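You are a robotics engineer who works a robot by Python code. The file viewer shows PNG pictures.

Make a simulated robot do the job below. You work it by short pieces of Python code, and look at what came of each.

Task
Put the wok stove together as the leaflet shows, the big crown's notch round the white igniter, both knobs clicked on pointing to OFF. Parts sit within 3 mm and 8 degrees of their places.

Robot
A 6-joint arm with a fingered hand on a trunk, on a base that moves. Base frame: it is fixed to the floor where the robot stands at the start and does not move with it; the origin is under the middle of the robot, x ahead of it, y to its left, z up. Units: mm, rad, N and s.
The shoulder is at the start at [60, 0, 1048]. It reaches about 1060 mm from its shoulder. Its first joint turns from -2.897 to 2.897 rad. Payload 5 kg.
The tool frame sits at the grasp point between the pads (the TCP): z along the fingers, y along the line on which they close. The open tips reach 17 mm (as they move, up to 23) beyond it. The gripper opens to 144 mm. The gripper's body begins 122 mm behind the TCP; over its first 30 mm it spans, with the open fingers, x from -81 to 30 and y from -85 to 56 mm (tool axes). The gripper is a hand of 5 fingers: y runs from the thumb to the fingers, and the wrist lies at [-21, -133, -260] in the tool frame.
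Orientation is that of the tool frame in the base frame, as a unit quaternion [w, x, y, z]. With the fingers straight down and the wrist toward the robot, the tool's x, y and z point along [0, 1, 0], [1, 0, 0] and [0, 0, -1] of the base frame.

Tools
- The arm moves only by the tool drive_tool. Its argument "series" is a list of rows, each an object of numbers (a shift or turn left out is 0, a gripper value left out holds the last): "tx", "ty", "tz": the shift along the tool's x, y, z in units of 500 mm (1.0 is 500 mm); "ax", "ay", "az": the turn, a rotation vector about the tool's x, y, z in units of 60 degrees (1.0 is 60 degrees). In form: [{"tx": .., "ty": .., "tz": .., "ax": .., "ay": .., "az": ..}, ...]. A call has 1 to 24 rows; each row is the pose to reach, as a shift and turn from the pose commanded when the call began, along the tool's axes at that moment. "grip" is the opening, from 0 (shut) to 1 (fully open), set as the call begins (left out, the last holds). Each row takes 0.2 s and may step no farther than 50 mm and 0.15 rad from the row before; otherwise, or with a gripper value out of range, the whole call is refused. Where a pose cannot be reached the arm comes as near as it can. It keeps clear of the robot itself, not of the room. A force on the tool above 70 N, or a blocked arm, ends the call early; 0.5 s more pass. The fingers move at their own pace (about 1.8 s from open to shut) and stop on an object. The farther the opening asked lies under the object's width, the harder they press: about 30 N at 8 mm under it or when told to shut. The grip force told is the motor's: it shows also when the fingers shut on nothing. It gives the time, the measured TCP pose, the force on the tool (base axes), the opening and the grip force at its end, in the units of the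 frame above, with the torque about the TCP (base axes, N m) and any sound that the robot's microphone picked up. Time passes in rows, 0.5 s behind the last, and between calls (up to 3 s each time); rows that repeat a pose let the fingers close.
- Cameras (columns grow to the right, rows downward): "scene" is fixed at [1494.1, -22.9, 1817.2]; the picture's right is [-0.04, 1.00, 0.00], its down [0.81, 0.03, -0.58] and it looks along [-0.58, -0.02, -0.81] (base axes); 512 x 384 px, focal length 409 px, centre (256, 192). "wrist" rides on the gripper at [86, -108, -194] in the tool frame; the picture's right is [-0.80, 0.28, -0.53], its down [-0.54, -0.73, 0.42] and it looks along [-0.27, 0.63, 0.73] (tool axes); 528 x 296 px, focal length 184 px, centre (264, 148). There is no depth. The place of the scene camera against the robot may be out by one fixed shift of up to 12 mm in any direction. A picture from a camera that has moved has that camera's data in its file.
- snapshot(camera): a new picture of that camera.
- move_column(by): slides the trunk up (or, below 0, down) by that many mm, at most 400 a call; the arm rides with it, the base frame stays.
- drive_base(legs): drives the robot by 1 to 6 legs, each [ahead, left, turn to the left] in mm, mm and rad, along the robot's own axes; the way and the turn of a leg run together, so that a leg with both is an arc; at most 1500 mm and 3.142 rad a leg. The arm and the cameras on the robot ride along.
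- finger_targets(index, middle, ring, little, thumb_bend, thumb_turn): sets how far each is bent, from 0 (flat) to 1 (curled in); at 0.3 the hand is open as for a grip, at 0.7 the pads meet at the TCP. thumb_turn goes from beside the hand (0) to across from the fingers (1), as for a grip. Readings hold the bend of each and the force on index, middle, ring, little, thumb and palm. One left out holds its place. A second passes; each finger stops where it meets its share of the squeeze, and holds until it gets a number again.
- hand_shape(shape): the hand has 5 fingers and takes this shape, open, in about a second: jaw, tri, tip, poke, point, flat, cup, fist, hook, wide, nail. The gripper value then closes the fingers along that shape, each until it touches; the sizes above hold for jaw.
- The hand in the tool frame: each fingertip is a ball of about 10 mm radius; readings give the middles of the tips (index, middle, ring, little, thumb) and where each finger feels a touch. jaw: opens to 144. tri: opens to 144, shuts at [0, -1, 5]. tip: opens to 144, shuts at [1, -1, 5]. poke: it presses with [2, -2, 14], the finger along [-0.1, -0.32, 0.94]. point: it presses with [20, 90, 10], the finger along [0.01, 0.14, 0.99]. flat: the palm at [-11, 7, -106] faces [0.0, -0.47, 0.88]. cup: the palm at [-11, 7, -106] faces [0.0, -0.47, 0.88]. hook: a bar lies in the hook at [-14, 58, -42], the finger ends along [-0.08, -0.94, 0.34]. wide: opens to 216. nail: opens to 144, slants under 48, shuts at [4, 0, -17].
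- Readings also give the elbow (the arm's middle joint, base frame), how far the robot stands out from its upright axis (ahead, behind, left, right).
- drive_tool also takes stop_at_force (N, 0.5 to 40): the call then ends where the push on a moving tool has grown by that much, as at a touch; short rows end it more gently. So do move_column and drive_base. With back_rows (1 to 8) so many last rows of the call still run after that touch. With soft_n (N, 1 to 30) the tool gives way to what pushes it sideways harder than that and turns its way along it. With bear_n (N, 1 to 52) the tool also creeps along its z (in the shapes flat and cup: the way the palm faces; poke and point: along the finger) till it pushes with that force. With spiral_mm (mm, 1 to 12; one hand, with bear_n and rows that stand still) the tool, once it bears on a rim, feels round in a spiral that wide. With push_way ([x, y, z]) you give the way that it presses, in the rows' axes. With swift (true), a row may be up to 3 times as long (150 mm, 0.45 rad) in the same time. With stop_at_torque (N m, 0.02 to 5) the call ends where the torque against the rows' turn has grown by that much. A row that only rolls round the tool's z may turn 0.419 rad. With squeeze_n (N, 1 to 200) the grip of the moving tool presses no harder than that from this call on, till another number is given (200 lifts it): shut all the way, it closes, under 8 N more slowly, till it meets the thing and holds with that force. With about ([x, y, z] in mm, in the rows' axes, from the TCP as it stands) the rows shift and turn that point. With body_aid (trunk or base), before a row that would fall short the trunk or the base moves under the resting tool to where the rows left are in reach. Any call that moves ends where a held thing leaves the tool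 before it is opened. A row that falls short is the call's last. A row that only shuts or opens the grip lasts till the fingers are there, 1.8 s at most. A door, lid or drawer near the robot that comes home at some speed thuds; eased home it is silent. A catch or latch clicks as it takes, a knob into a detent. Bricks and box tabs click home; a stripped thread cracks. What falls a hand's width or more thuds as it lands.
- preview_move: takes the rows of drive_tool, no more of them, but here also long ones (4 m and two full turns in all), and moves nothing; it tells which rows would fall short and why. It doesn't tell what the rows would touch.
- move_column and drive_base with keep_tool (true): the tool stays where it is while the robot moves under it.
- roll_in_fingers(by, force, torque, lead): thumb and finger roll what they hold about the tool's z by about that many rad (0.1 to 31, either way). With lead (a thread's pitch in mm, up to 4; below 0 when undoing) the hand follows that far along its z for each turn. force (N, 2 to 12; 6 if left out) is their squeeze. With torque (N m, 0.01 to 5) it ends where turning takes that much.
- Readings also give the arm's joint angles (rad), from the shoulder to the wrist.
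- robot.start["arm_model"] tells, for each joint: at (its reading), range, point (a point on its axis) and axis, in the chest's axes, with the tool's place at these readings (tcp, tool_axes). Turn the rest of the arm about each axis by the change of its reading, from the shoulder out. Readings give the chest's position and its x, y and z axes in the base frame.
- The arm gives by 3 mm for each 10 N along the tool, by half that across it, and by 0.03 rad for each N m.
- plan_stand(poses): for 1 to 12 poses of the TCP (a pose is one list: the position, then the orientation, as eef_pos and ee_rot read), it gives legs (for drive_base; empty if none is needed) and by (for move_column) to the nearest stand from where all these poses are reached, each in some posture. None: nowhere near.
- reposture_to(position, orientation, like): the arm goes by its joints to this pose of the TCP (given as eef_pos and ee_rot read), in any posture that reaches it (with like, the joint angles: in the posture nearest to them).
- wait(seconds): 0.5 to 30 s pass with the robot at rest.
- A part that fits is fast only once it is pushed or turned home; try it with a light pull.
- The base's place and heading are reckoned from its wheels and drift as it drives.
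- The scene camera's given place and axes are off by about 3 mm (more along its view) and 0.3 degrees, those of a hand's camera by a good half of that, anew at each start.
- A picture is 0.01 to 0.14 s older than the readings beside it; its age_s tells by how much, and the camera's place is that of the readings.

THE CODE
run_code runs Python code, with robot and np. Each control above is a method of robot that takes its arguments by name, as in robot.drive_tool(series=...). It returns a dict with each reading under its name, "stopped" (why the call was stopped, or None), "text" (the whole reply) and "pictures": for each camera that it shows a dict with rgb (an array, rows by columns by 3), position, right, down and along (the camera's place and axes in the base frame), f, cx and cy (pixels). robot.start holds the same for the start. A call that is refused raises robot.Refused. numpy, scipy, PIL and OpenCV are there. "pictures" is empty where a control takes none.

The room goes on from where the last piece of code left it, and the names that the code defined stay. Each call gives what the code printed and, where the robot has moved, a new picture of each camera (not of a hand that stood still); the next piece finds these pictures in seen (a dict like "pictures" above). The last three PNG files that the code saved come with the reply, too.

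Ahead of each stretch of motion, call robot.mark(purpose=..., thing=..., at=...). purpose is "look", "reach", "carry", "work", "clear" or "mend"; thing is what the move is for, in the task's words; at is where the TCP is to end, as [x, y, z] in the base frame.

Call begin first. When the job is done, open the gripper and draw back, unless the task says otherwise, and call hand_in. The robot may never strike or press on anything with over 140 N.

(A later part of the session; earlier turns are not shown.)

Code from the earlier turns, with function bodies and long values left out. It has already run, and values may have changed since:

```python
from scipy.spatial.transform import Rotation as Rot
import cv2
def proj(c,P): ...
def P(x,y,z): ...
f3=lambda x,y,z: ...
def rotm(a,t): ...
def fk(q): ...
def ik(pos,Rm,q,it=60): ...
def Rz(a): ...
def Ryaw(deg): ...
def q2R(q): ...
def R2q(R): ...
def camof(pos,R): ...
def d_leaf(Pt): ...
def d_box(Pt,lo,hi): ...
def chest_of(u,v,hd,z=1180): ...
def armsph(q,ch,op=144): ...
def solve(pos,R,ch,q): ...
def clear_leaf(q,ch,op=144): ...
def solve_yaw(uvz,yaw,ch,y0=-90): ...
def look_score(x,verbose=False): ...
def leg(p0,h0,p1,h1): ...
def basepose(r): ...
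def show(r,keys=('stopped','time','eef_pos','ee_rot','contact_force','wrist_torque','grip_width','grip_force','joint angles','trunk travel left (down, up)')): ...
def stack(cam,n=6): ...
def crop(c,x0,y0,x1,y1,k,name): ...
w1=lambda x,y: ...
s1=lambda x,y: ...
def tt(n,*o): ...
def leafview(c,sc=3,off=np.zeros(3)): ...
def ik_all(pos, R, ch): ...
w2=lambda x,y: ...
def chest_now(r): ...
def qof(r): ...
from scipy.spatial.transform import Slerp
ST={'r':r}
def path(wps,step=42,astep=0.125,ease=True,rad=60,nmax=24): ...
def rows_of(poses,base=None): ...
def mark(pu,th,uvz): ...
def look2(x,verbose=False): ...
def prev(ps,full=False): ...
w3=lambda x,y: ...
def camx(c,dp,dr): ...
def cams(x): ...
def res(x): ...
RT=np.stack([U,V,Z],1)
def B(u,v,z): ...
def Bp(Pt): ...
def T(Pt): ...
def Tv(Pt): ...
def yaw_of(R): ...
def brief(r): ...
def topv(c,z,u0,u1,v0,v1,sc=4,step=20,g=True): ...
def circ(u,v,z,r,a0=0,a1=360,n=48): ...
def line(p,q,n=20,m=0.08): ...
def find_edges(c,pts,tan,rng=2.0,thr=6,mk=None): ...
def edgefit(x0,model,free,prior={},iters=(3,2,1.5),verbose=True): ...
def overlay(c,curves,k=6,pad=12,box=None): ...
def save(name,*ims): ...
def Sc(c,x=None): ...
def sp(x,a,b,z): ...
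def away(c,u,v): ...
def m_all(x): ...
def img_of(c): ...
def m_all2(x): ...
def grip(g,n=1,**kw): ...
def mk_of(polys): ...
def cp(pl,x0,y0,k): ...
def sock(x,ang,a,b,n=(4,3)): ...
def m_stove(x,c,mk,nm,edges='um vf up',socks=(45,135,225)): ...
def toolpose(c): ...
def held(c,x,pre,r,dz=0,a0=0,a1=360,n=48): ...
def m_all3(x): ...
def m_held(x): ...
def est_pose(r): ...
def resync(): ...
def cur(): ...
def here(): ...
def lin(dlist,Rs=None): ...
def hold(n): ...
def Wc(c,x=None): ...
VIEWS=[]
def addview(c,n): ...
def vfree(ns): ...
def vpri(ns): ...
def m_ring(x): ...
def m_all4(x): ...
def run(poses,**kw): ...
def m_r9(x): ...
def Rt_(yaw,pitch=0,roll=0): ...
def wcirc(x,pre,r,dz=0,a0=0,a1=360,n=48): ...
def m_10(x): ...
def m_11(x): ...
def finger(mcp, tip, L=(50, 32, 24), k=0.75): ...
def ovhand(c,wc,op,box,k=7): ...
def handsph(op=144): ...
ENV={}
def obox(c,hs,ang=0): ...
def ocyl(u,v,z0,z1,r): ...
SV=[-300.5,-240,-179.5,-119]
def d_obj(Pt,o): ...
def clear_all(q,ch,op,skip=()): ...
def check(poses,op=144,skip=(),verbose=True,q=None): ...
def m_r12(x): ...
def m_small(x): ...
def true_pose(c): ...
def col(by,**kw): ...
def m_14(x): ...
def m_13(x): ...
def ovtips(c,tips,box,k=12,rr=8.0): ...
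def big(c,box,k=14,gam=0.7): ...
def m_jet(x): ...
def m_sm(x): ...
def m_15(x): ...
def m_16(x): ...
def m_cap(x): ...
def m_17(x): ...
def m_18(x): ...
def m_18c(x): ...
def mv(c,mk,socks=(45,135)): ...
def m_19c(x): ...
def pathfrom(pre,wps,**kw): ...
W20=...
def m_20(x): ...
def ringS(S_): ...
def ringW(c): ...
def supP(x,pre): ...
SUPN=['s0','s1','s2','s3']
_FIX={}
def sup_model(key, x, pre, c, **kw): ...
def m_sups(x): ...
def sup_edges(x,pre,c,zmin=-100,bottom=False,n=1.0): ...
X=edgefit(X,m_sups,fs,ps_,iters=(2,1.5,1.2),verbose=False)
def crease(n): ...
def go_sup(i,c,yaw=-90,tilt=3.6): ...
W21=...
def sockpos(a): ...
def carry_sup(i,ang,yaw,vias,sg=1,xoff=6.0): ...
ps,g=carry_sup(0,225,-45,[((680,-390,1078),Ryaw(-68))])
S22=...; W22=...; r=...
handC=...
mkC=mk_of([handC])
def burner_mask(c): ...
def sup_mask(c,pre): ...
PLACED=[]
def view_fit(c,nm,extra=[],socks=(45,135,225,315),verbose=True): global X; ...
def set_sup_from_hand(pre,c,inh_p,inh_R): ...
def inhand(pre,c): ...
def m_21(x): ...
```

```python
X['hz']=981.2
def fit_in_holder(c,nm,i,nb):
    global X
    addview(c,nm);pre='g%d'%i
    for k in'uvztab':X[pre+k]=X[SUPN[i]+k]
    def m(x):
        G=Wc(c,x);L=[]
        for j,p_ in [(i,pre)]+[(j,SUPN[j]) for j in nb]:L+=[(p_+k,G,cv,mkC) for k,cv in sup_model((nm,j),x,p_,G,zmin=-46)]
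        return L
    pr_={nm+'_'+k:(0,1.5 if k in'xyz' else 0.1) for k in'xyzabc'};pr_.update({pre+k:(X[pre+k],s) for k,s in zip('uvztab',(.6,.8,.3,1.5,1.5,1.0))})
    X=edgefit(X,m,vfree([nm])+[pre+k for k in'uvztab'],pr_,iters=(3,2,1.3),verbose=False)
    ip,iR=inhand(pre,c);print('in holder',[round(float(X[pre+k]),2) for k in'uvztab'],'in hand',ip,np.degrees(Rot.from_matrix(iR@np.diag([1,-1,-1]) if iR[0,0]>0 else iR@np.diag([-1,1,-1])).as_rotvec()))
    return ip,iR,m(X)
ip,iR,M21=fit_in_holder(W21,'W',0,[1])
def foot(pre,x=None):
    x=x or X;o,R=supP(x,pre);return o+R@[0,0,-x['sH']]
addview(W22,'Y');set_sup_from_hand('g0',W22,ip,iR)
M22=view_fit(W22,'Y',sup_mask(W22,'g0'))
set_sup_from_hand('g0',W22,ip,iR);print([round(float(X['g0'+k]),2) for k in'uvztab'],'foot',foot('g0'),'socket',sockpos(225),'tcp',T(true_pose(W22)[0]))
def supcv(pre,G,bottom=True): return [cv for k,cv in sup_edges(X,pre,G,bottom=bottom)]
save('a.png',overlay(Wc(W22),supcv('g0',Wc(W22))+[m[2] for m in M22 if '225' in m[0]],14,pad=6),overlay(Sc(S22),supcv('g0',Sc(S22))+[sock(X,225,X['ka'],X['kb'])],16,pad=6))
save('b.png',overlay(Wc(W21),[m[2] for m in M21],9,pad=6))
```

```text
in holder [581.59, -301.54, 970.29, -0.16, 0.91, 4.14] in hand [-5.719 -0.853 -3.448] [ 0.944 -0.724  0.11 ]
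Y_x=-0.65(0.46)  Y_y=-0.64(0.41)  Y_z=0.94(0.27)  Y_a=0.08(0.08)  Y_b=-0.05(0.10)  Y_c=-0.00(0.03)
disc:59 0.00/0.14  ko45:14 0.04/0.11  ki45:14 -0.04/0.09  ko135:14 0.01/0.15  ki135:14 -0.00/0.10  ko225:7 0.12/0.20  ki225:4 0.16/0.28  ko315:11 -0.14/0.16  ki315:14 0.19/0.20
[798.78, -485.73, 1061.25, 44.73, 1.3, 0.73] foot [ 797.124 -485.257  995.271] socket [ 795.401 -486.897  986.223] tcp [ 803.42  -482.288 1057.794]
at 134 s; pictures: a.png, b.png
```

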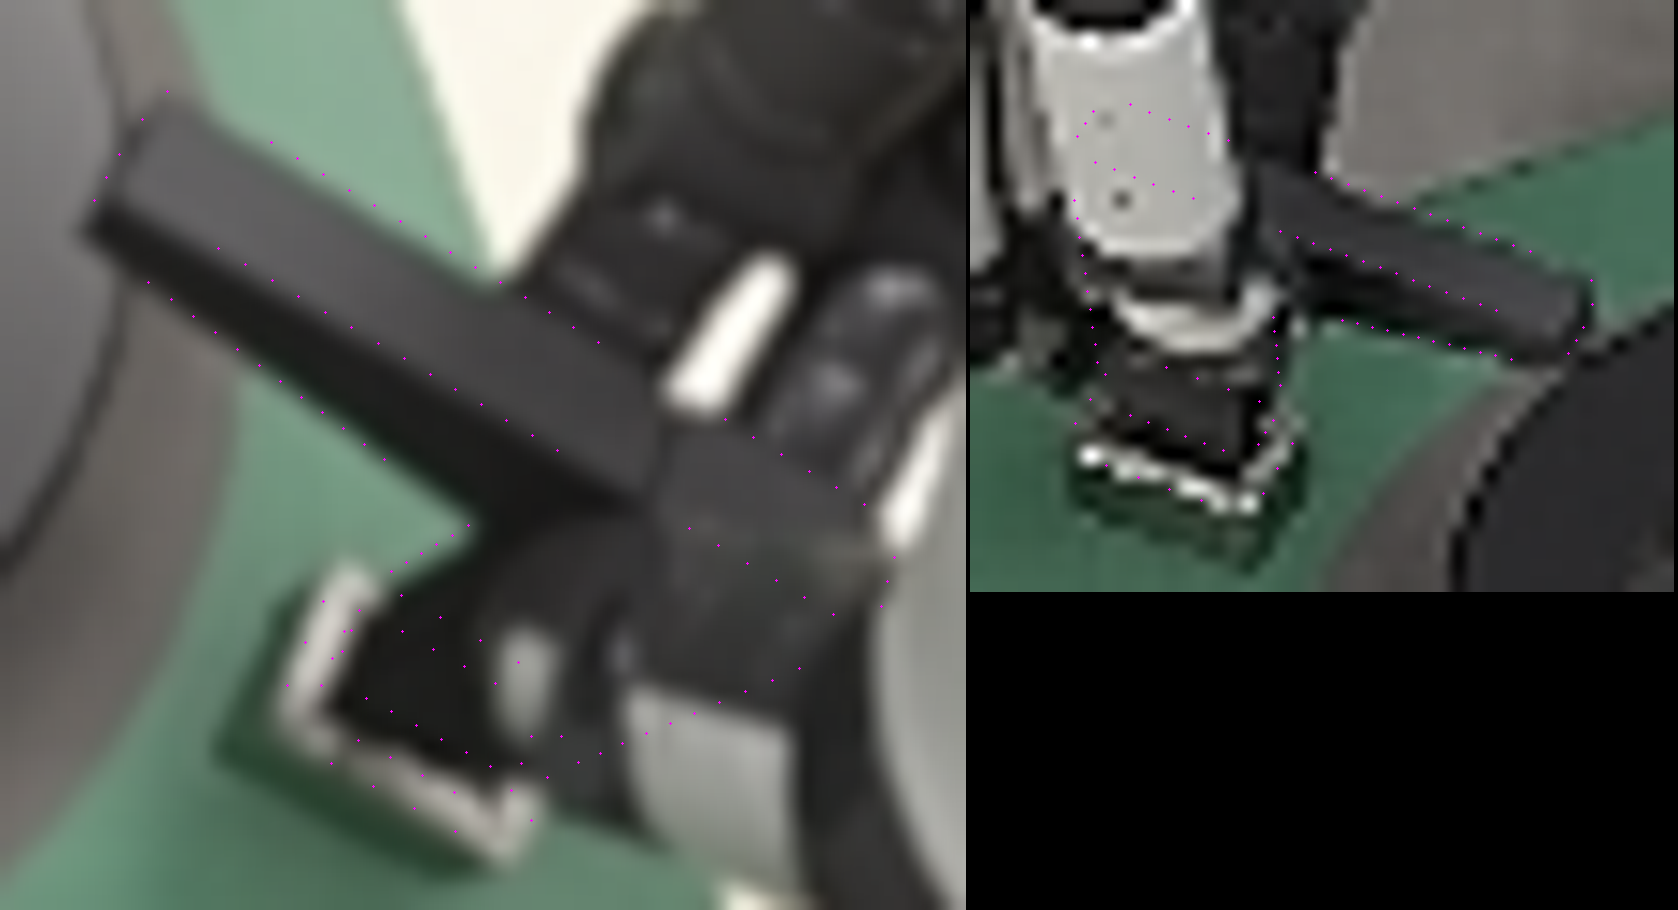

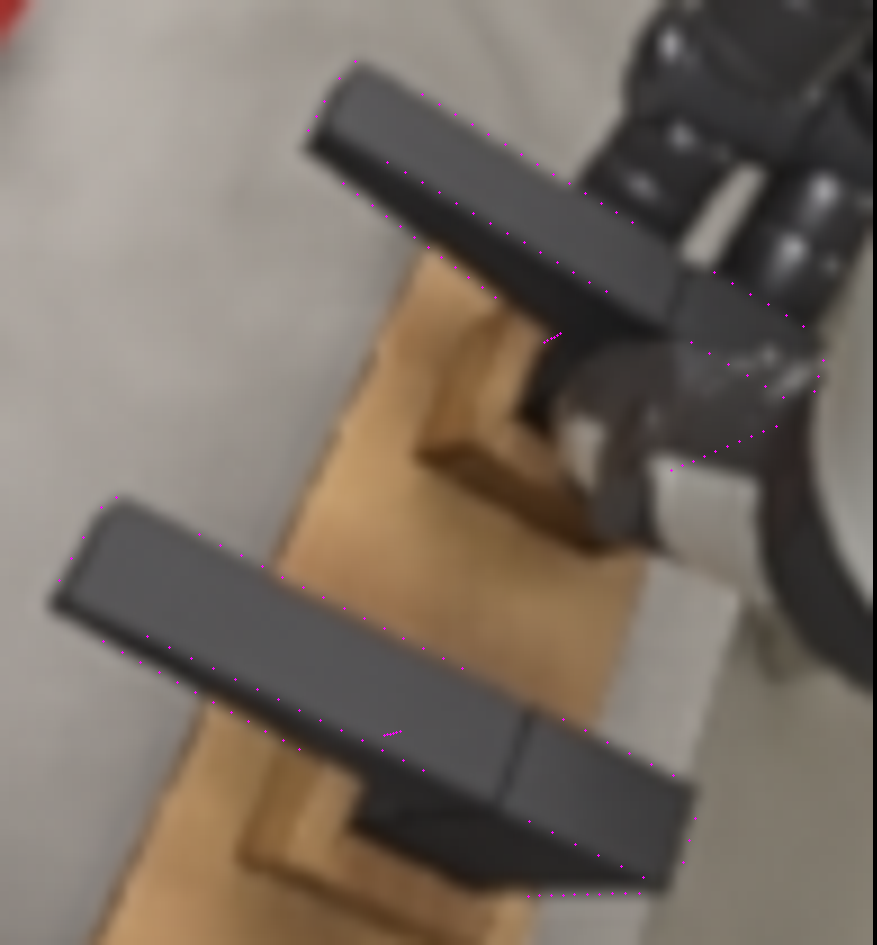

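```python
def fit_sup(pre,c,S_,ang,use_w=('e1n','e1f','e3n','e4f','v2','v3','e2n','e2f','e0f'),use_s=('e1f','e3n','v2'),sig=(1.5,1.5,0.6,1.5,1.5,1.5),mk=None):
    global X
    key=(pre,c['nm']);mk=mkC+1.5 if mk is None else mk
    def m(x):
        G=Wc(c,x);L=[('w'+k,G,cv,mk) for k,cv in sup_model(key+('w',),x,pre,G,bottom=True,n=1.3) if k in use_w]
        if S_ is not None:
            S=Sc(S_,x);L+=[('s'+k,S,cv,None) for k,cv in sup_model(key+('s',),x,pre,S,bottom=True,n=0.7) if k in use_s]
        return L
    X=edgefit(X,m,[pre+k for k in'uvztab'],{pre+k:(X[pre+k],s) for k,s in zip('uvztab',sig)},iters=(2,1.5,1.2))
    f=foot(pre);s_=sockpos(ang);d=Rz(np.radians(ang+180)).T@(f-s_)
    print('foot',f,'socket',s_,'offset along/across/up',d)
    ims=[overlay(Wc(c),supcv(pre,Wc(c))+[sock(X,ang,X['ka'],X['kb']),sock(X,ang,X['kc'],X['kd'])],14,pad=6)]
    if S_ is not None:ims+=[overlay(Sc(S_),supcv(pre,Sc(S_))+[sock(X,ang,X['ka'],X['kb'])],14,pad=6)]
    save('a.png',*ims);return f,s_
f,s_=fit_sup('g0',W22,S22,225)
```

```text
g0u=799.46(0.22)  g0v=-485.72(0.28)  g0z=1061.08(0.32)  g0t=45.16(0.35)  g0a=2.52(0.51)  g0b=1.81(0.38)
we0f:0 0.00/0.00  we1n:17 -0.05/0.06  we1f:11 0.10/0.06  we2f:2 -0.11/0.06  we3n:15 0.01/0.06  we4f:7 -0.00/0.09  wv3:3 0.08/0.20  se1f:9 0.01/0.20  se3n:8 0.01/0.15
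foot [ 795.932 -485.155  995.174] socket [ 795.401 -486.897  986.223] offset along/across/up [1.607 0.857 8.951]
at 134 s; pictures: a.png
```

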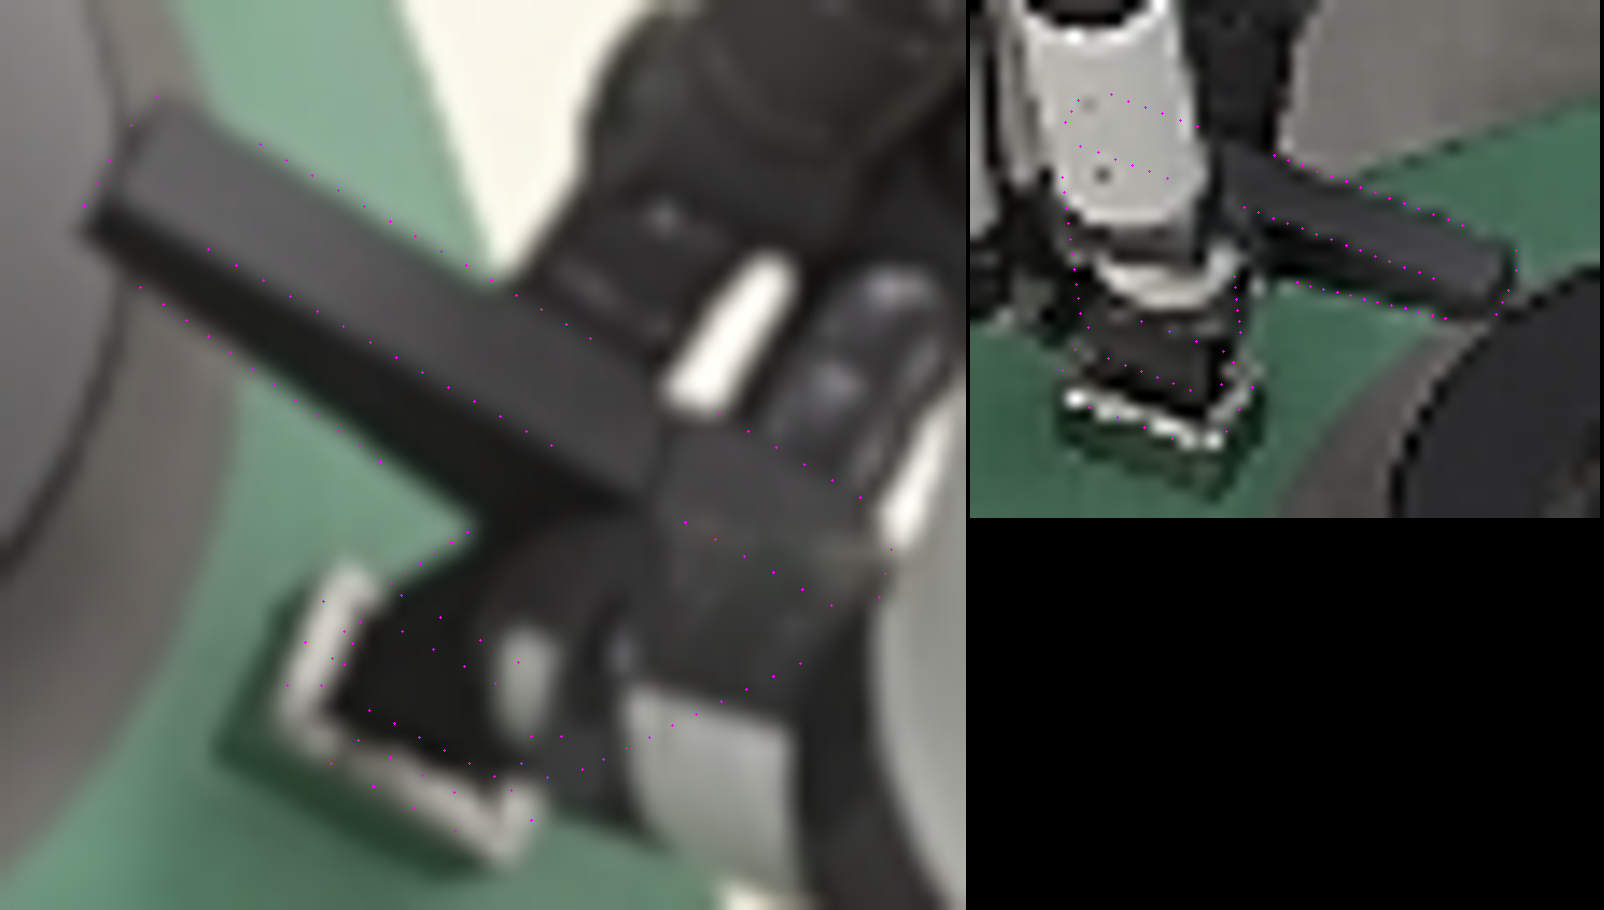

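```python
def insert(pre,c,ang,off,tilt,depth=29,F=5,lead=(2,4,6)):
    """off: foot offset (along, across) to take out; tilt: (a,b,t) degrees to take out"""
    pt,Rt=true_pose(c);ST['cmd']=(pt,Rt)
    Rs=RT@Rz(np.radians(ang+180));f=Bp(foot(pre));dv=-Rs@np.array([off[0],off[1],0]);rv=-Rs@np.radians(tilt)
    zs=list(lead)+list(np.arange(lead[-1]+2,depth+0.1,2.0));ps=[]
    for i,z in enumerate(zs):
        t=min(1,(i+1)/max(1,len(lead)-1));Rr=Rot.from_rotvec(rv*t).as_matrix()
        ps.append((f+Rr@(pt-f)+dv*t-[0,0,z],Rr@Rt))
    r=run(ps,stop_at_force=F);print(r['fingertips'],r['finger forces'],'went down',round(T(pt)[2]-here()[2],1))
    return r
mark('carry','pan support',(802,-483.6,1032))
r=insert('g0',W22,225,(1.9,0.5),(1.7,1.0,0))
ip,iR=inhand('g0',W22)
W23=stack('wrist');S23=stack('scene',8)
addview(W23,'Z');set_sup_from_hand('g0',W23,ip,iR);view_fit(W23,'Z',sup_mask(W23,'g0'),verbose=False);set_sup_from_hand('g0',W23,ip,iR)
f,s_=fit_sup('g0',W23,S23,225,use_w=('e1n','e1f','e3n','v2','v3','e2f'))
```

```text
t 135.4 stop stopped in row 7: the force on the tool changed by as much as was asked; the commanded pose now lies on the row's line, as far along as the tool got uvz [ 800.9 -486.2 1049.4] yaw -45.2 z [ 0.026 -0.008 -1.   ] F(uvz) [-0.  -0.1 -0.4] M [-0.04  0.01  0.  ] w 7.1 gf 19.9 trunk [-585.0, 5.0]
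   ['touch: [[12.0, 5.1, 4.8], [-12.9, 4.8, 5.1], -, -, [-0.3, -7.0, 3.9]]', "stopped in row 7: the force on the tool changed by as much as was asked; the commanded pose now lies on the row's line, as far along as the tool got"]
  cmd [ 800.3 -483.4 1030. ] cam-cmd [-1.9 -2.  20. ] [-0.3   0.24 -0.11] read-cmd [ 0.6 -2.7 19.4]
[[12.6, 11.8, 6.8], [-13.3, 11.6, 4.6], [-35.3, -7.6, -93.0], [-51.0, -6.6, -99.9], [0.8, -15.2, 3.2]] [9.3, 8.9, 0.0, 0.0, 18.2, 0.0] went down 8.0
g0u=795.08(0.29)  g0v=-489.60(0.33)  g0z=1053.06(0.44)  g0t=44.96(0.49)  g0a=0.68(0.57)  g0b=1.23(0.62)
we1n:14 -0.03/0.03  we1f:11 0.11/0.08  we2f:2 0.15/0.00  we3n:15 0.05/0.05  wv3:3 -0.34/0.41  se1f:9 -0.00/0.16  se3n:8 -0.05/0.14
foot [ 793.522 -490.05   987.08 ] socket [ 795.401 -486.897  986.223] offset along/across/up [-3.559 -0.901  0.857]
at 135 s; pictures: scene, wrist, a.png
```

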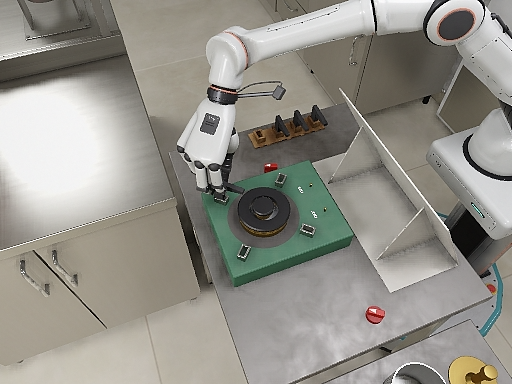

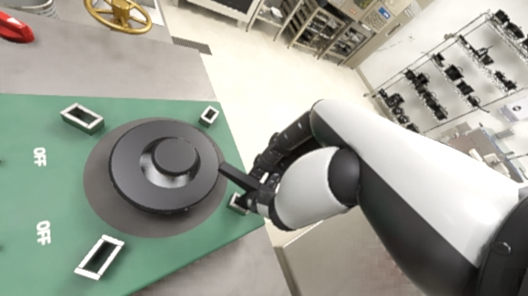

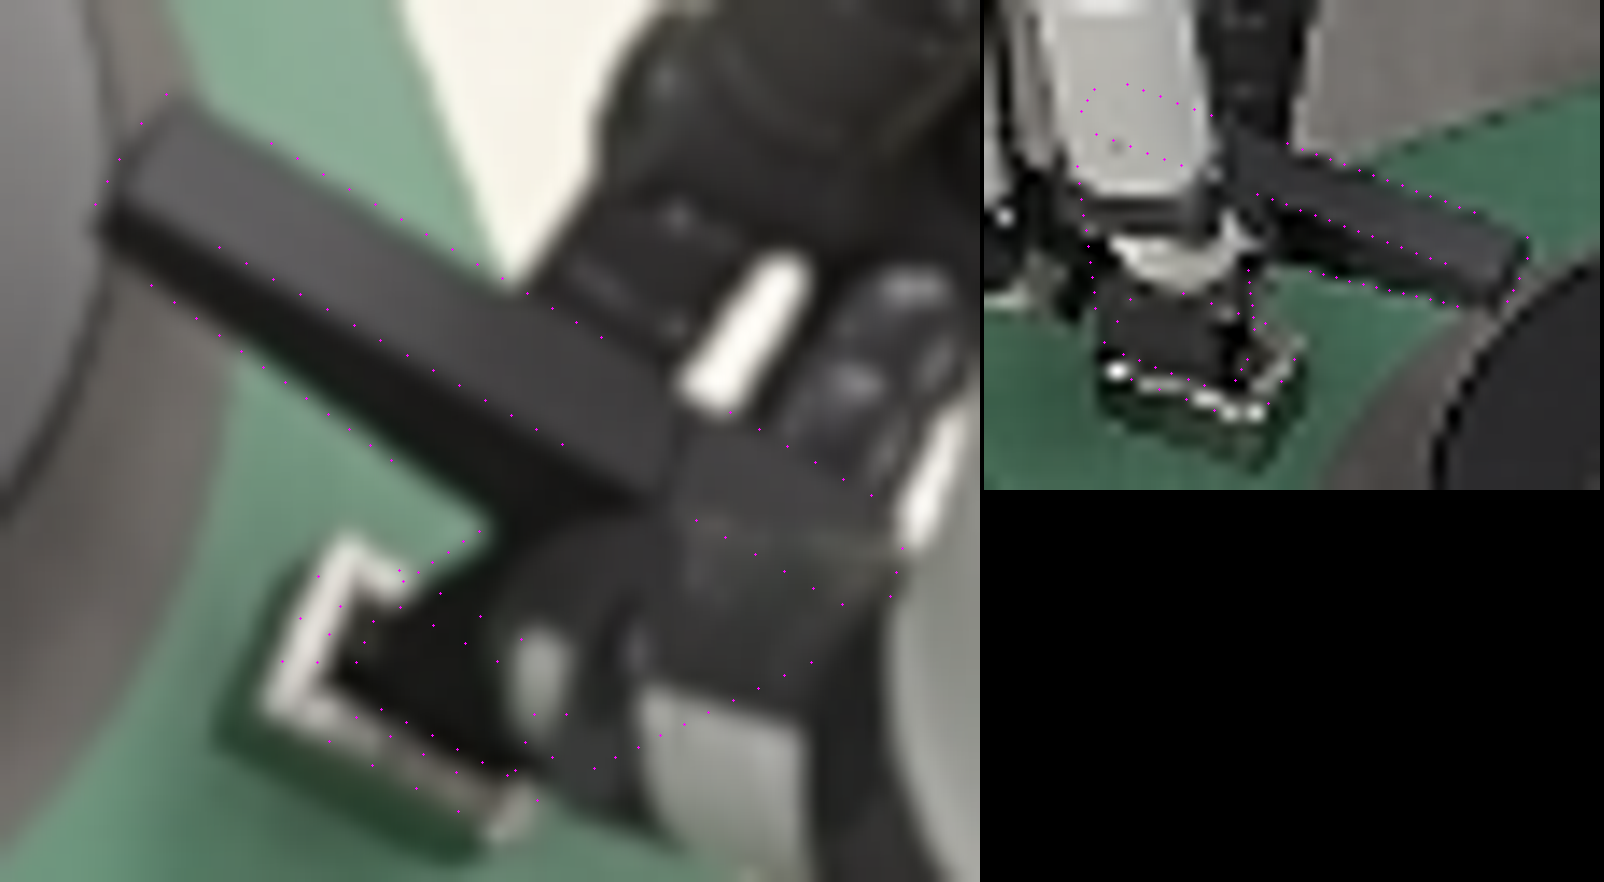

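```python
_FIX.clear()
f,s_=fit_sup('g0',W23,S23,225,use_w=('e1n','e1f','e3n','v2','v3','e2f','e4f'),use_s=('e1f','e3n','v2','e2n','e2f','v3'))
print(T(true_pose(W23)[0]),[round(X['Z_'+k],2) for k in 'xyzabc'])
```

```text
g0u=795.00(0.24)  g0v=-489.52(0.30)  g0z=1053.38(0.32)  g0t=44.71(0.40)  g0a=1.01(0.52)  g0b=1.79(0.36)
we1n:14 -0.02/0.05  we1f:11 0.11/0.08  we2f:2 0.08/0.06  we3n:15 0.07/0.05  we4f:7 0.03/0.05  wv3:3 -0.35/0.41  se1f:9 -0.01/0.16  se2f:2 0.17/0.07  se3n:8 -0.04/0.12  sv3:2 0.11/0.06
foot [ 792.714 -490.14   987.425] socket [ 795.401 -486.897  986.223] offset along/across/up [-4.193 -0.393  1.202]
[ 798.992 -486.319 1049.748] [np.float64(0.83), np.float64(-0.53), np.float64(-0.19), np.float64(0.04), np.float64(-0.06), np.float64(0.0)]
at 135 s; pictures: a.png
```

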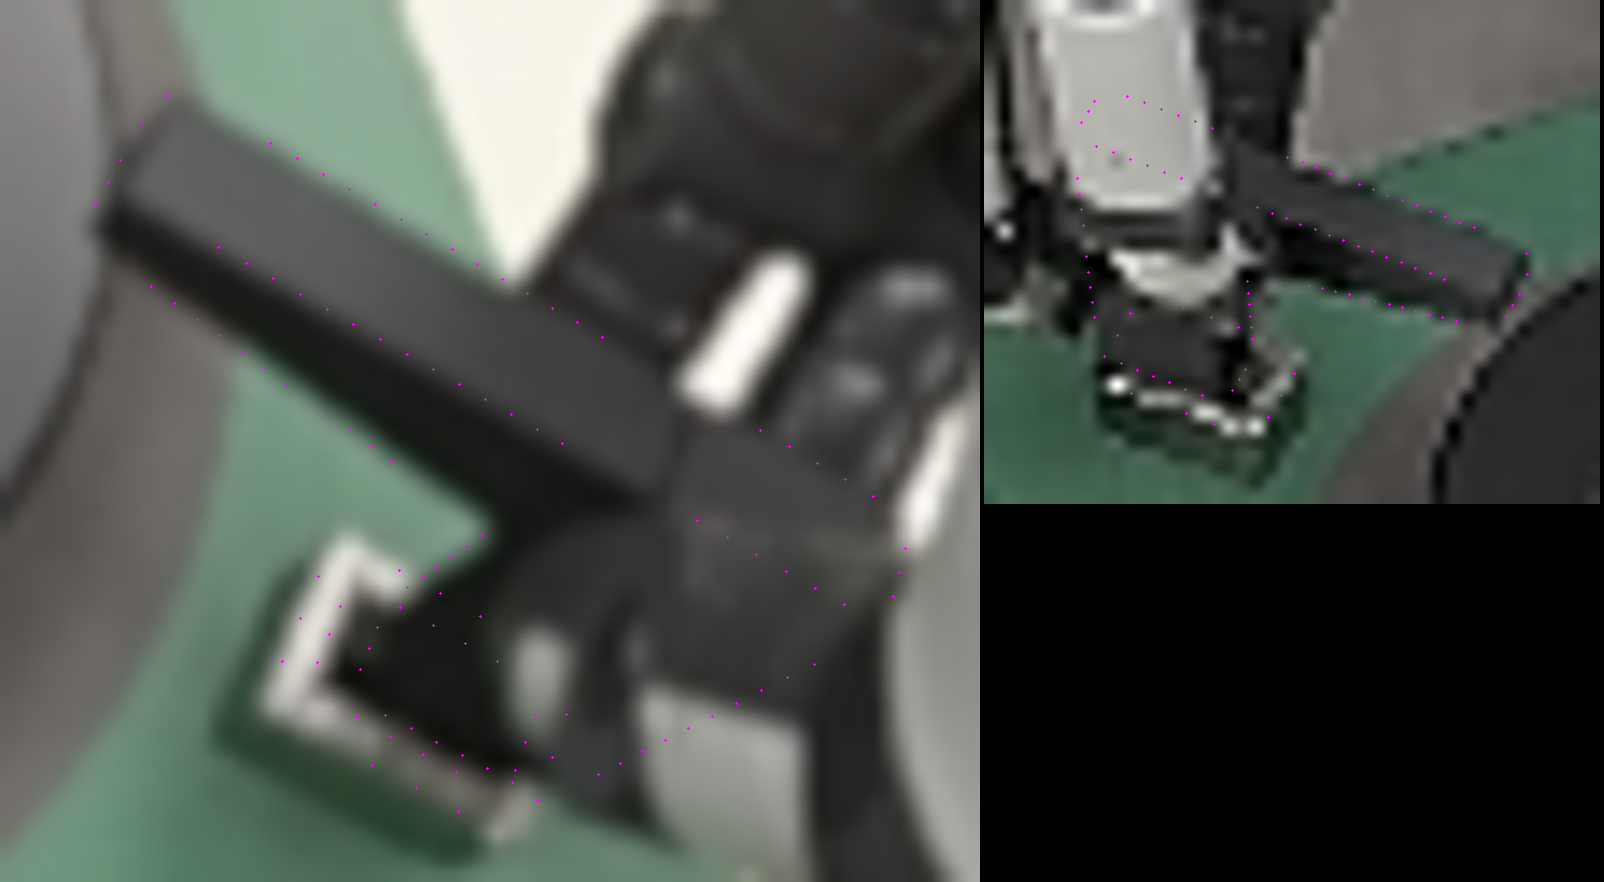

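```python
def slide_in(c,ang,off,n_hold=8,F=2,step=1.0):
    pt,Rt=true_pose(c);ST['cmd']=(pt,Rt)
    Rs=RT@Rz(np.radians(ang+180));dv=-Rs@np.array([off[0],off[1],0]);n=max(2,int(np.ceil(np.linalg.norm(dv)/step)))
    ps=[(pt+dv*(i+1)/n,Rt) for i in range(n)];ps+=[ps[-1]]*n_hold
    r=run(ps,bear_n=F);print(r['fingertips'],r['finger forces'],'went down',round(T(pt)[2]-here()[2],1));return r
def relook(pre,c0,nm,ang,**kw):
    ip,iR=inhand(pre,c0);c=stack('wrist');S_=stack('scene',8)
    addview(c,nm);set_sup_from_hand(pre,c,ip,iR);view_fit(c,nm,sup_mask(c,pre),verbose=False);set_sup_from_hand(pre,c,ip,iR)
    print('tcp',T(true_pose(c)[0]),'foot by hand',Rz(np.radians(ang+180)).T@(foot(pre)-sockpos(ang)))
    fit_sup(pre,c,S_,ang,**kw);return c,S_
r=slide_in(W23,225,(-4.2,-0.4))
W24,S24=relook('g0',W23,'a1',225,use_w=('e1n','e1f','e3n','v2','v3','e2f'),use_s=('e1f','e3n','v2','e2n','e2f','v3'))
```

```text
t 138.4 stop None uvz [ 803.2 -482.8 1043. ] yaw -45.2 z [ 0.026 -0.008 -1.   ] F(uvz) [ 0.7  0.3 -2.2] M [-0.01 -0.   -0.02] w 8.0 gf 20.1 trunk [-585.0, 5.0]
   ['mean force: [0.11, -0.19, -1.61]', 'touch: [[11.2, 5.4, 5.7], [-12.7, 5.2, 4.3], -, -, [0.1, -7.7, 3.5]]']
  cmd [ 801.7 -483.1 1049.7] cam-cmd [ 0.2  0.6 -4.8] [ 0.01 -0.05  0.03] read-cmd [ 1.5  0.3 -6.7]
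[[12.6, 11.8, 4.8], [-13.3, 11.6, 4.6], [-36.1, -5.8, -93.0], [-51.0, -6.6, -99.9], [0.8, -15.2, 3.2]] [9.5, 8.9, 0.1, 0.1, 18.2, 0.0] went down 5.5
tcp [ 801.277 -482.883 1044.854] foot by hand [-0.055  0.412 -3.703]
g0u=796.53(0.26)  g0v=-486.35(0.31)  g0z=1048.44(0.44)  g0t=44.60(0.48)  g0a=0.71(0.57)  g0b=0.96(0.62)
we1n:15 -0.04/0.04  we1f:12 0.12/0.07  we2f:2 -0.06/0.13  we3n:15 0.04/0.09  wv3:3 -0.02/0.06  se1f:9 0.05/0.15  se2f:0 0.00/0.00  se3n:8 0.04/0.12  sv3:1 1.13/0.00
foot [ 795.169 -486.548  982.453] socket [ 795.401 -486.897  986.223] offset along/across/up [ 0.082  0.411 -3.77 ]
at 138 s; pictures: scene, wrist, a.png
```

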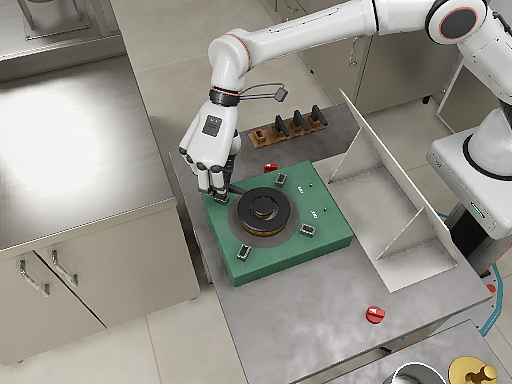

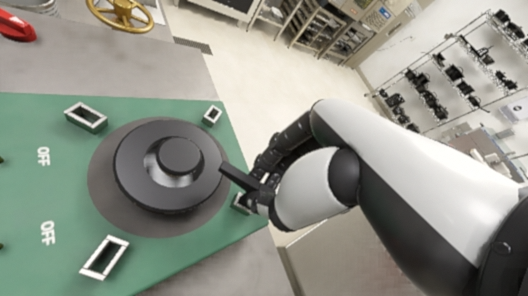

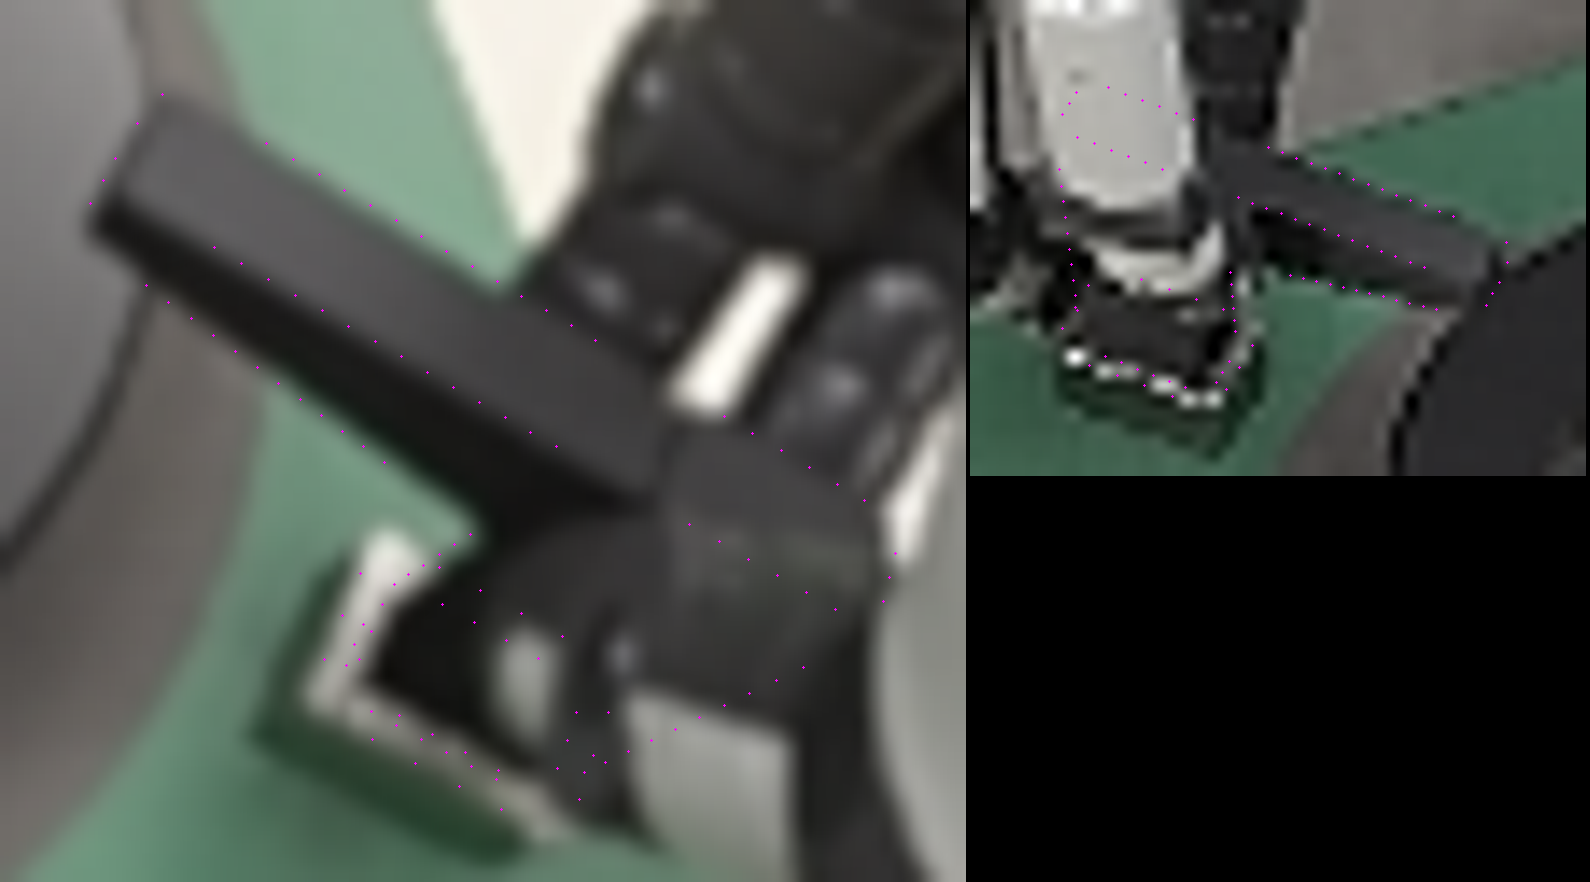

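```python
pt,Rt=true_pose(W24);ST['cmd']=(pt,Rt)
r=run(lin([(0,0,-z) for z in(3,6,9,11,13,15,17)]),stop_at_force=7);print(r['fingertips'],r['finger forces'])
W25,S25=relook('g0',W24,'a2',225,use_w=('e1n','e1f','e3n','v2','v3','e2f'),use_s=('e1f','e3n','v2','e2n','e2f','v3'))
```

```text
t 140.6 stop stopped in row 7: the force on the tool changed by as much as was asked; the commanded pose now lies on the row's line, as far along as the tool got uvz [ 803.4 -482.9 1031.7] yaw -45.2 z [ 0.026 -0.008 -1.   ] F(uvz) [-0.5 -0.4  1.5] M [ 0.01  0.03 -0.01] w 8.5 gf 19.9 trunk [-585.0, 5.0]
   ['touch: [[13.2, 4.2, 4.8], [-13.4, 4.8, 4.7], -, -, [-0.6, -7.5, 4.3]]', "stopped in row 7: the force on the tool changed by as much as was asked; the commanded pose now lies on the row's line, as far along as the tool got"]
  cmd [ 801.3 -482.9 1027.9] cam-cmd [ 0.8 -0.2  3.6] [-0.02  0.08 -0.07] read-cmd [ 2.2 -0.   3.8]
[[12.6, 11.8, 4.8], [-13.3, 11.6, 4.6], [-36.1, -5.8, -93.0], [-51.0, -6.6, -99.9], [0.8, -15.2, 3.2]] [9.9, 8.9, 0.0, 0.0, 19.0, 0.0]
tcp [ 801.713 -483.522 1031.863] foot by hand [ -0.131  -0.277 -16.75 ]
g0u=796.79(0.27)  g0v=-487.09(0.32)  g0z=1035.60(0.46)  g0t=44.53(0.51)  g0a=1.27(0.57)  g0b=0.83(0.66)
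we1n:15 -0.04/0.06  we1f:12 0.08/0.13  we2f:2 -0.10/0.12  we3n:15 0.02/0.06  wv3:3 0.03/0.10  se1f:9 0.11/0.21  se2f:1 -0.22/0.00  se3n:8 0.12/0.31  sv3:0 0.00/0.00
foot [ 795.078 -486.72   969.625] socket [ 795.401 -486.897  986.223] offset along/across/up [ -0.103   0.354 -16.598]
at 141 s; pictures: scene, wrist, a.png
```

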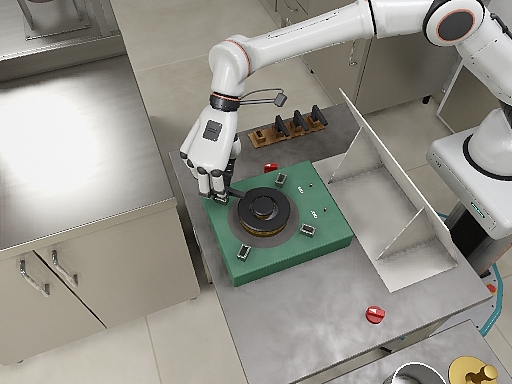

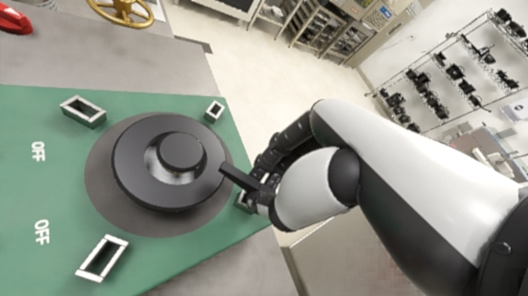

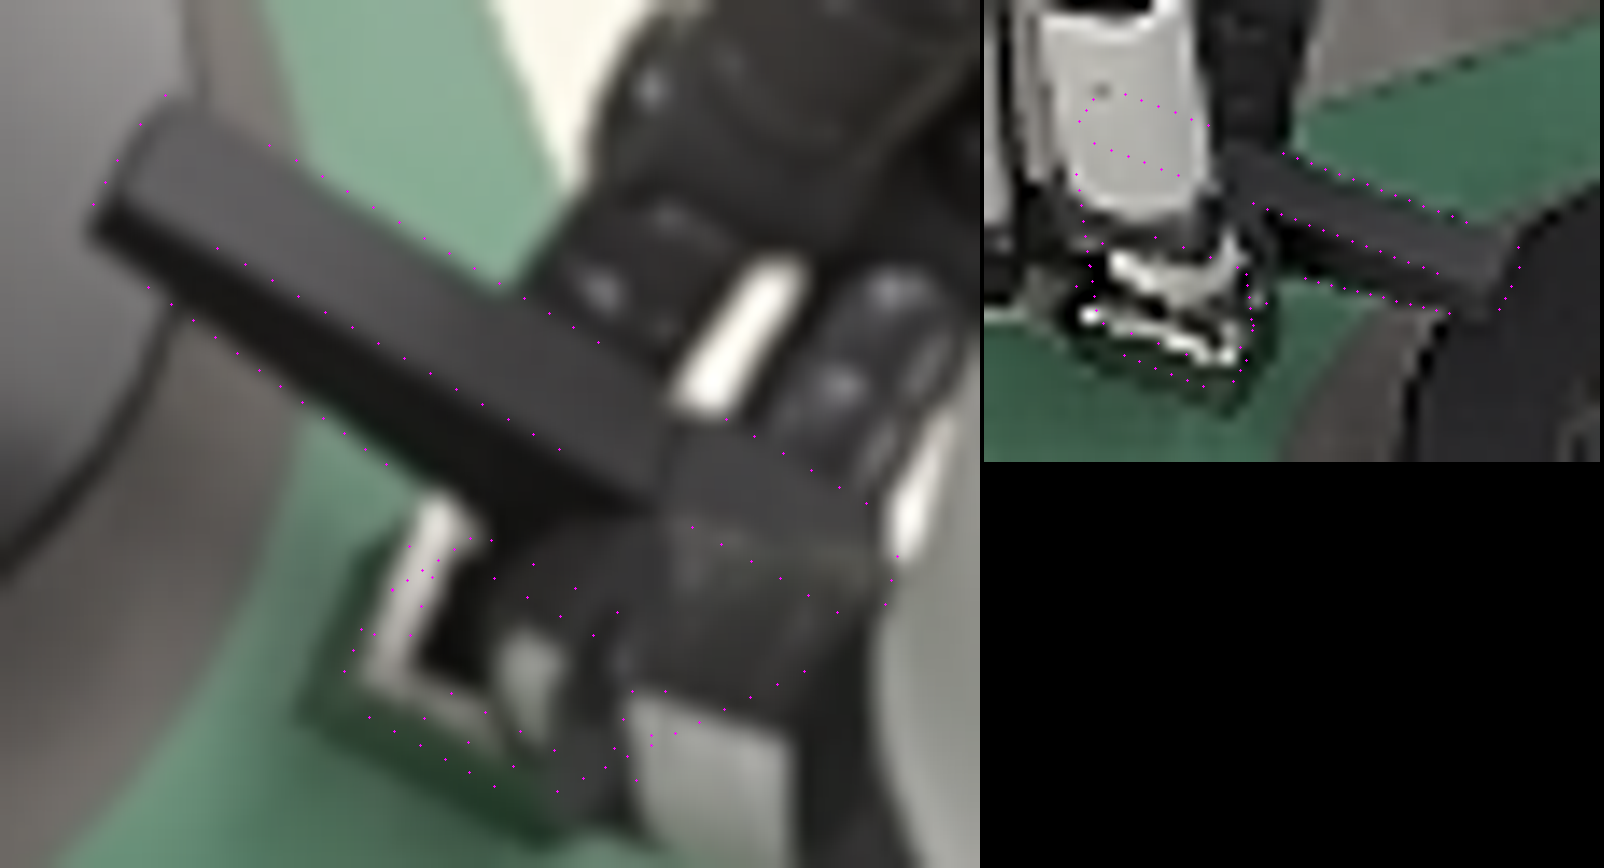

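```python
names=['cur','here','resync','hold','lin','path','pathfrom','check','prev','run','grip','col','mark','stack','go_sup','fit_in_holder','carry_sup','set_sup_from_hand','view_fit','fit_sup','insert','relook','slide_in','sup_model','addview','Wc','toolpose','true_pose','edgefit']
print({k:round(float(v),2) for k,v in X.items() if not any(k.startswith(n+'_') for n in VIEWS)})
print(VIEWS, SUPN, SV)
for k,v in ENV.items(): print(k,v)
print(here())
Wn=stack('wrist',4);Sn=stack('scene',4)
from PIL import Image
Image.fromarray(Wn['rgb']).resize((1584,888),Image.BICUBIC).save('w.png')
Image.fromarray(Sn['rgb']).resize((1536,1152),Image.BICUBIC).save('s.png')
```

```text
{'wx': -1.87, 'wy': 0.14, 'wz': 0.23, 'wa': 0.14, 'wb': -0.08, 'wc': 0.03, 'sx': 6.71, 'sy': 13.49, 'sz': -4.91, 'sa': -0.16, 'sb': 0.18, 'sc': 1.11, 'bu': 875.52, 'bv': -407.21, 'bz': 969.38, 'bth': -0.15, 'hw': 123.4, 'vb': -119.52, 'vf': 182.05, 'rd': 87.83, 'hz': 981.2, 'hr': 38.46, 'cu': 1132.11, 'cv': -445.68, 'cz': 927.61, 'cro': 60.12, 'cri': 40.51, 'ru': 644.42, 'rv': -428.42, 'rz': 910.95, 'rro': 62.55, 'rri': 33.91, 'pu': 1088.32, 'pv': -256.4, 'pz': 912.38, 'pr': 25.62, 'tz': 900.48, 'tu0': 528.0, 'tu1': 1228.0, 'tv0': -568.0, 'tv1': 25.0, 'kz': 986.22, 'kr': 113.0, 'ka': 16.15, 'kb': 10.15, 'kc': 12.6, 'kd': 6.55, 'hx': 0.0, 'hy': 2.4, 'hz_': 0.0, 'Hx': 4.85, 'Hy': 1.81, 'Hz': -5.42, 'Ha': -0.26, 'Hb': -0.24, 'jr': 7.71, 'jz': 995.99, 'Cu': 875.57, 'Cv': -407.44, 'Cz': 997.23, 'rt': 4.33, 'rl': 9.23, 'Ru': 635.32, 'Rv': -418.84, 'Qu': 875.13, 'Qv': -408.0, 'Qz': 1001.18, 'Qa': -0.17, 'Qb': 1.08, 'mu': 582.72, 'mv': -49.19, 'mz': 927.22, 'mro': 22.91, 'mri': 16.44, 'mrh': 8.34, 'mzh': 919.72, 'mt': 12.55, 'uz': 969.77, 'u0': 568.46, 'u1': 648.06, 'uw': 5.81, 'uv0': -299.1, 'uv1': -239.05, 'uv2':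 -179.02, 'uv3': -119.2, 'ut': 13.45, 'Pu': 875.2, 'Pv': -407.0, 'Pz': 1008.0, 'Pa': 0.0, 'Pb': 0.0, 'Nu': 875.1, 'Nv': -408.0, 'Nz': 1023.32, 'Na': 0.0, 'Nb': 0.0, 'ju': 875.06, 'jv': -406.82, 'msr': 18.04, 'pt': 5.52, 'sL': 78.03, 'sw': 5.64, 'sdrop': 0.0, 'stt': 9.37, 'str': 21.56, 'spw': 24.73, 'sH': 66.0, 'scr': 22.0, 's0u': 581.46, 's0v': -300.13, 's0z': 970.27, 's0t': -0.17, 's0a': -0.04, 's0b': 4.02, 's1u': 581.58, 's1v': -240.0, 's1z': 970.3, 's1t': 0.08, 's1a': 0.29, 's1b': 3.56, 's2u': 581.85, 's2v': -179.75, 's2z': 970.47, 's2t': 0.2, 's2a': -0.04, 's2b': 3.31, 's3u': 581.98, 's3v': -119.76, 's3z': 970.39, 's3t': -0.05, 's3a': 0.62, 's3b': 3.62, 'hu': 581.46, 'hv': -300.13, 'ht': -0.17, 'ha': -0.04, 'hb': 4.02, 'hz_sup': 0.0, 'g0u': 796.79, 'g0v': -487.09, 'g0z': 1035.6, 'g0t': 44.53, 'g0a': 1.27, 'g0b': 0.83}
['A', 'C', 'D', 'E', 'F', 'G', 'I', 'J', 'K', 'L', 'M', 'N', 'O', 'P', 'Q', 'R', 'T', 'T2', 'U', 'V', 'W', 'W', 'Y', 'Z', 'a1', 'a2'] ['s0', 's1', 's2', 's3'] [np.float64(-299.1027044582435), np.float64(-239.0537520895111), np.float64(-179.01607022712923), np.float64(-119.19756787211955)]
table ('b', array([ 878., -272.,  450.]), array([352. , 298. , 450.4]), 0)
stove ('b', array([ 875.5, -376. ,  935. ]), array([124. , 151.5,  34.4]), 0)
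board ('b', array([ 585., -209.,  902.]), array([ 29., 120.,   2.]), 0)
blk0 ('b', array([ 581.   , -299.103,  912.   ]), array([19., 13., 11.]), 0)
blk1 ('b', array([ 581.   , -239.054,  912.   ]), array([19., 13., 11.]), 0)
post1 ('b', array([ 580.5  , -239.054,  937.   ]), array([12. ,  6. , 33.5]), 0)
arm1 ('b', array([ 608.   , -239.054,  962.   ]), array([40.,  6.,  8.]), 0)
blk2 ('b', array([ 581.   , -179.016,  912.   ]), array([19., 13., 11.]), 0)
post2 ('b', array([ 580.5  , -179.016,  937.   ]), array([12. ,  6. , 33.5]), 0)
arm2 ('b', array([ 608.   , -179.016,  962.   ]), array([40.,  6.,  8.]), 0)
blk3 ('b', array([ 581.   , -119.198,  912.   ]), array([19., 13., 11.]), 0)
post3 ('b', array([ 580.5  , -119.198,  937.   ]), array([12. ,  6. , 33.5]), 0)
arm3 ('b', array([ 608.   , -119.198,  962.   ]), array([40.,  6.,  8.]), 0)
sock45 ('b', array([ 955.635, -327.523,  978.   ]), array([16. , 10. ,  8.3]), 45)
sock135 ('b', array([ 795.83 , -327.093,  978.   ]), array([16. , 10. ,  8.3]), 135)
sock225 ('b', array([ 795.4  , -486.899,  978.   ]), array([16. , 10. ,  8.3]), 225)
sock315 ('b', array([ 955.205, -487.328,  978.   ]), array([16. , 10. ,  8.3]), 315)
burner ('c', 875.5, -407.3, 969, 1003, 62.6)
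knob1 ('c', 699, -313, 900, 933, 19)
knob2 ('c', 1170, -260, 900, 933, 19)
stem1 ('c', 835, -263, 969, 984, 3.5)
stem2 ('c', 915, -263, 969, 984, 3.5)
smallcrown ('c', 875.2, -407, 980, 1017, 25.6)
[ 802.537 -483.001 1031.524]
at 141 s; pictures: w.png, s.png
```

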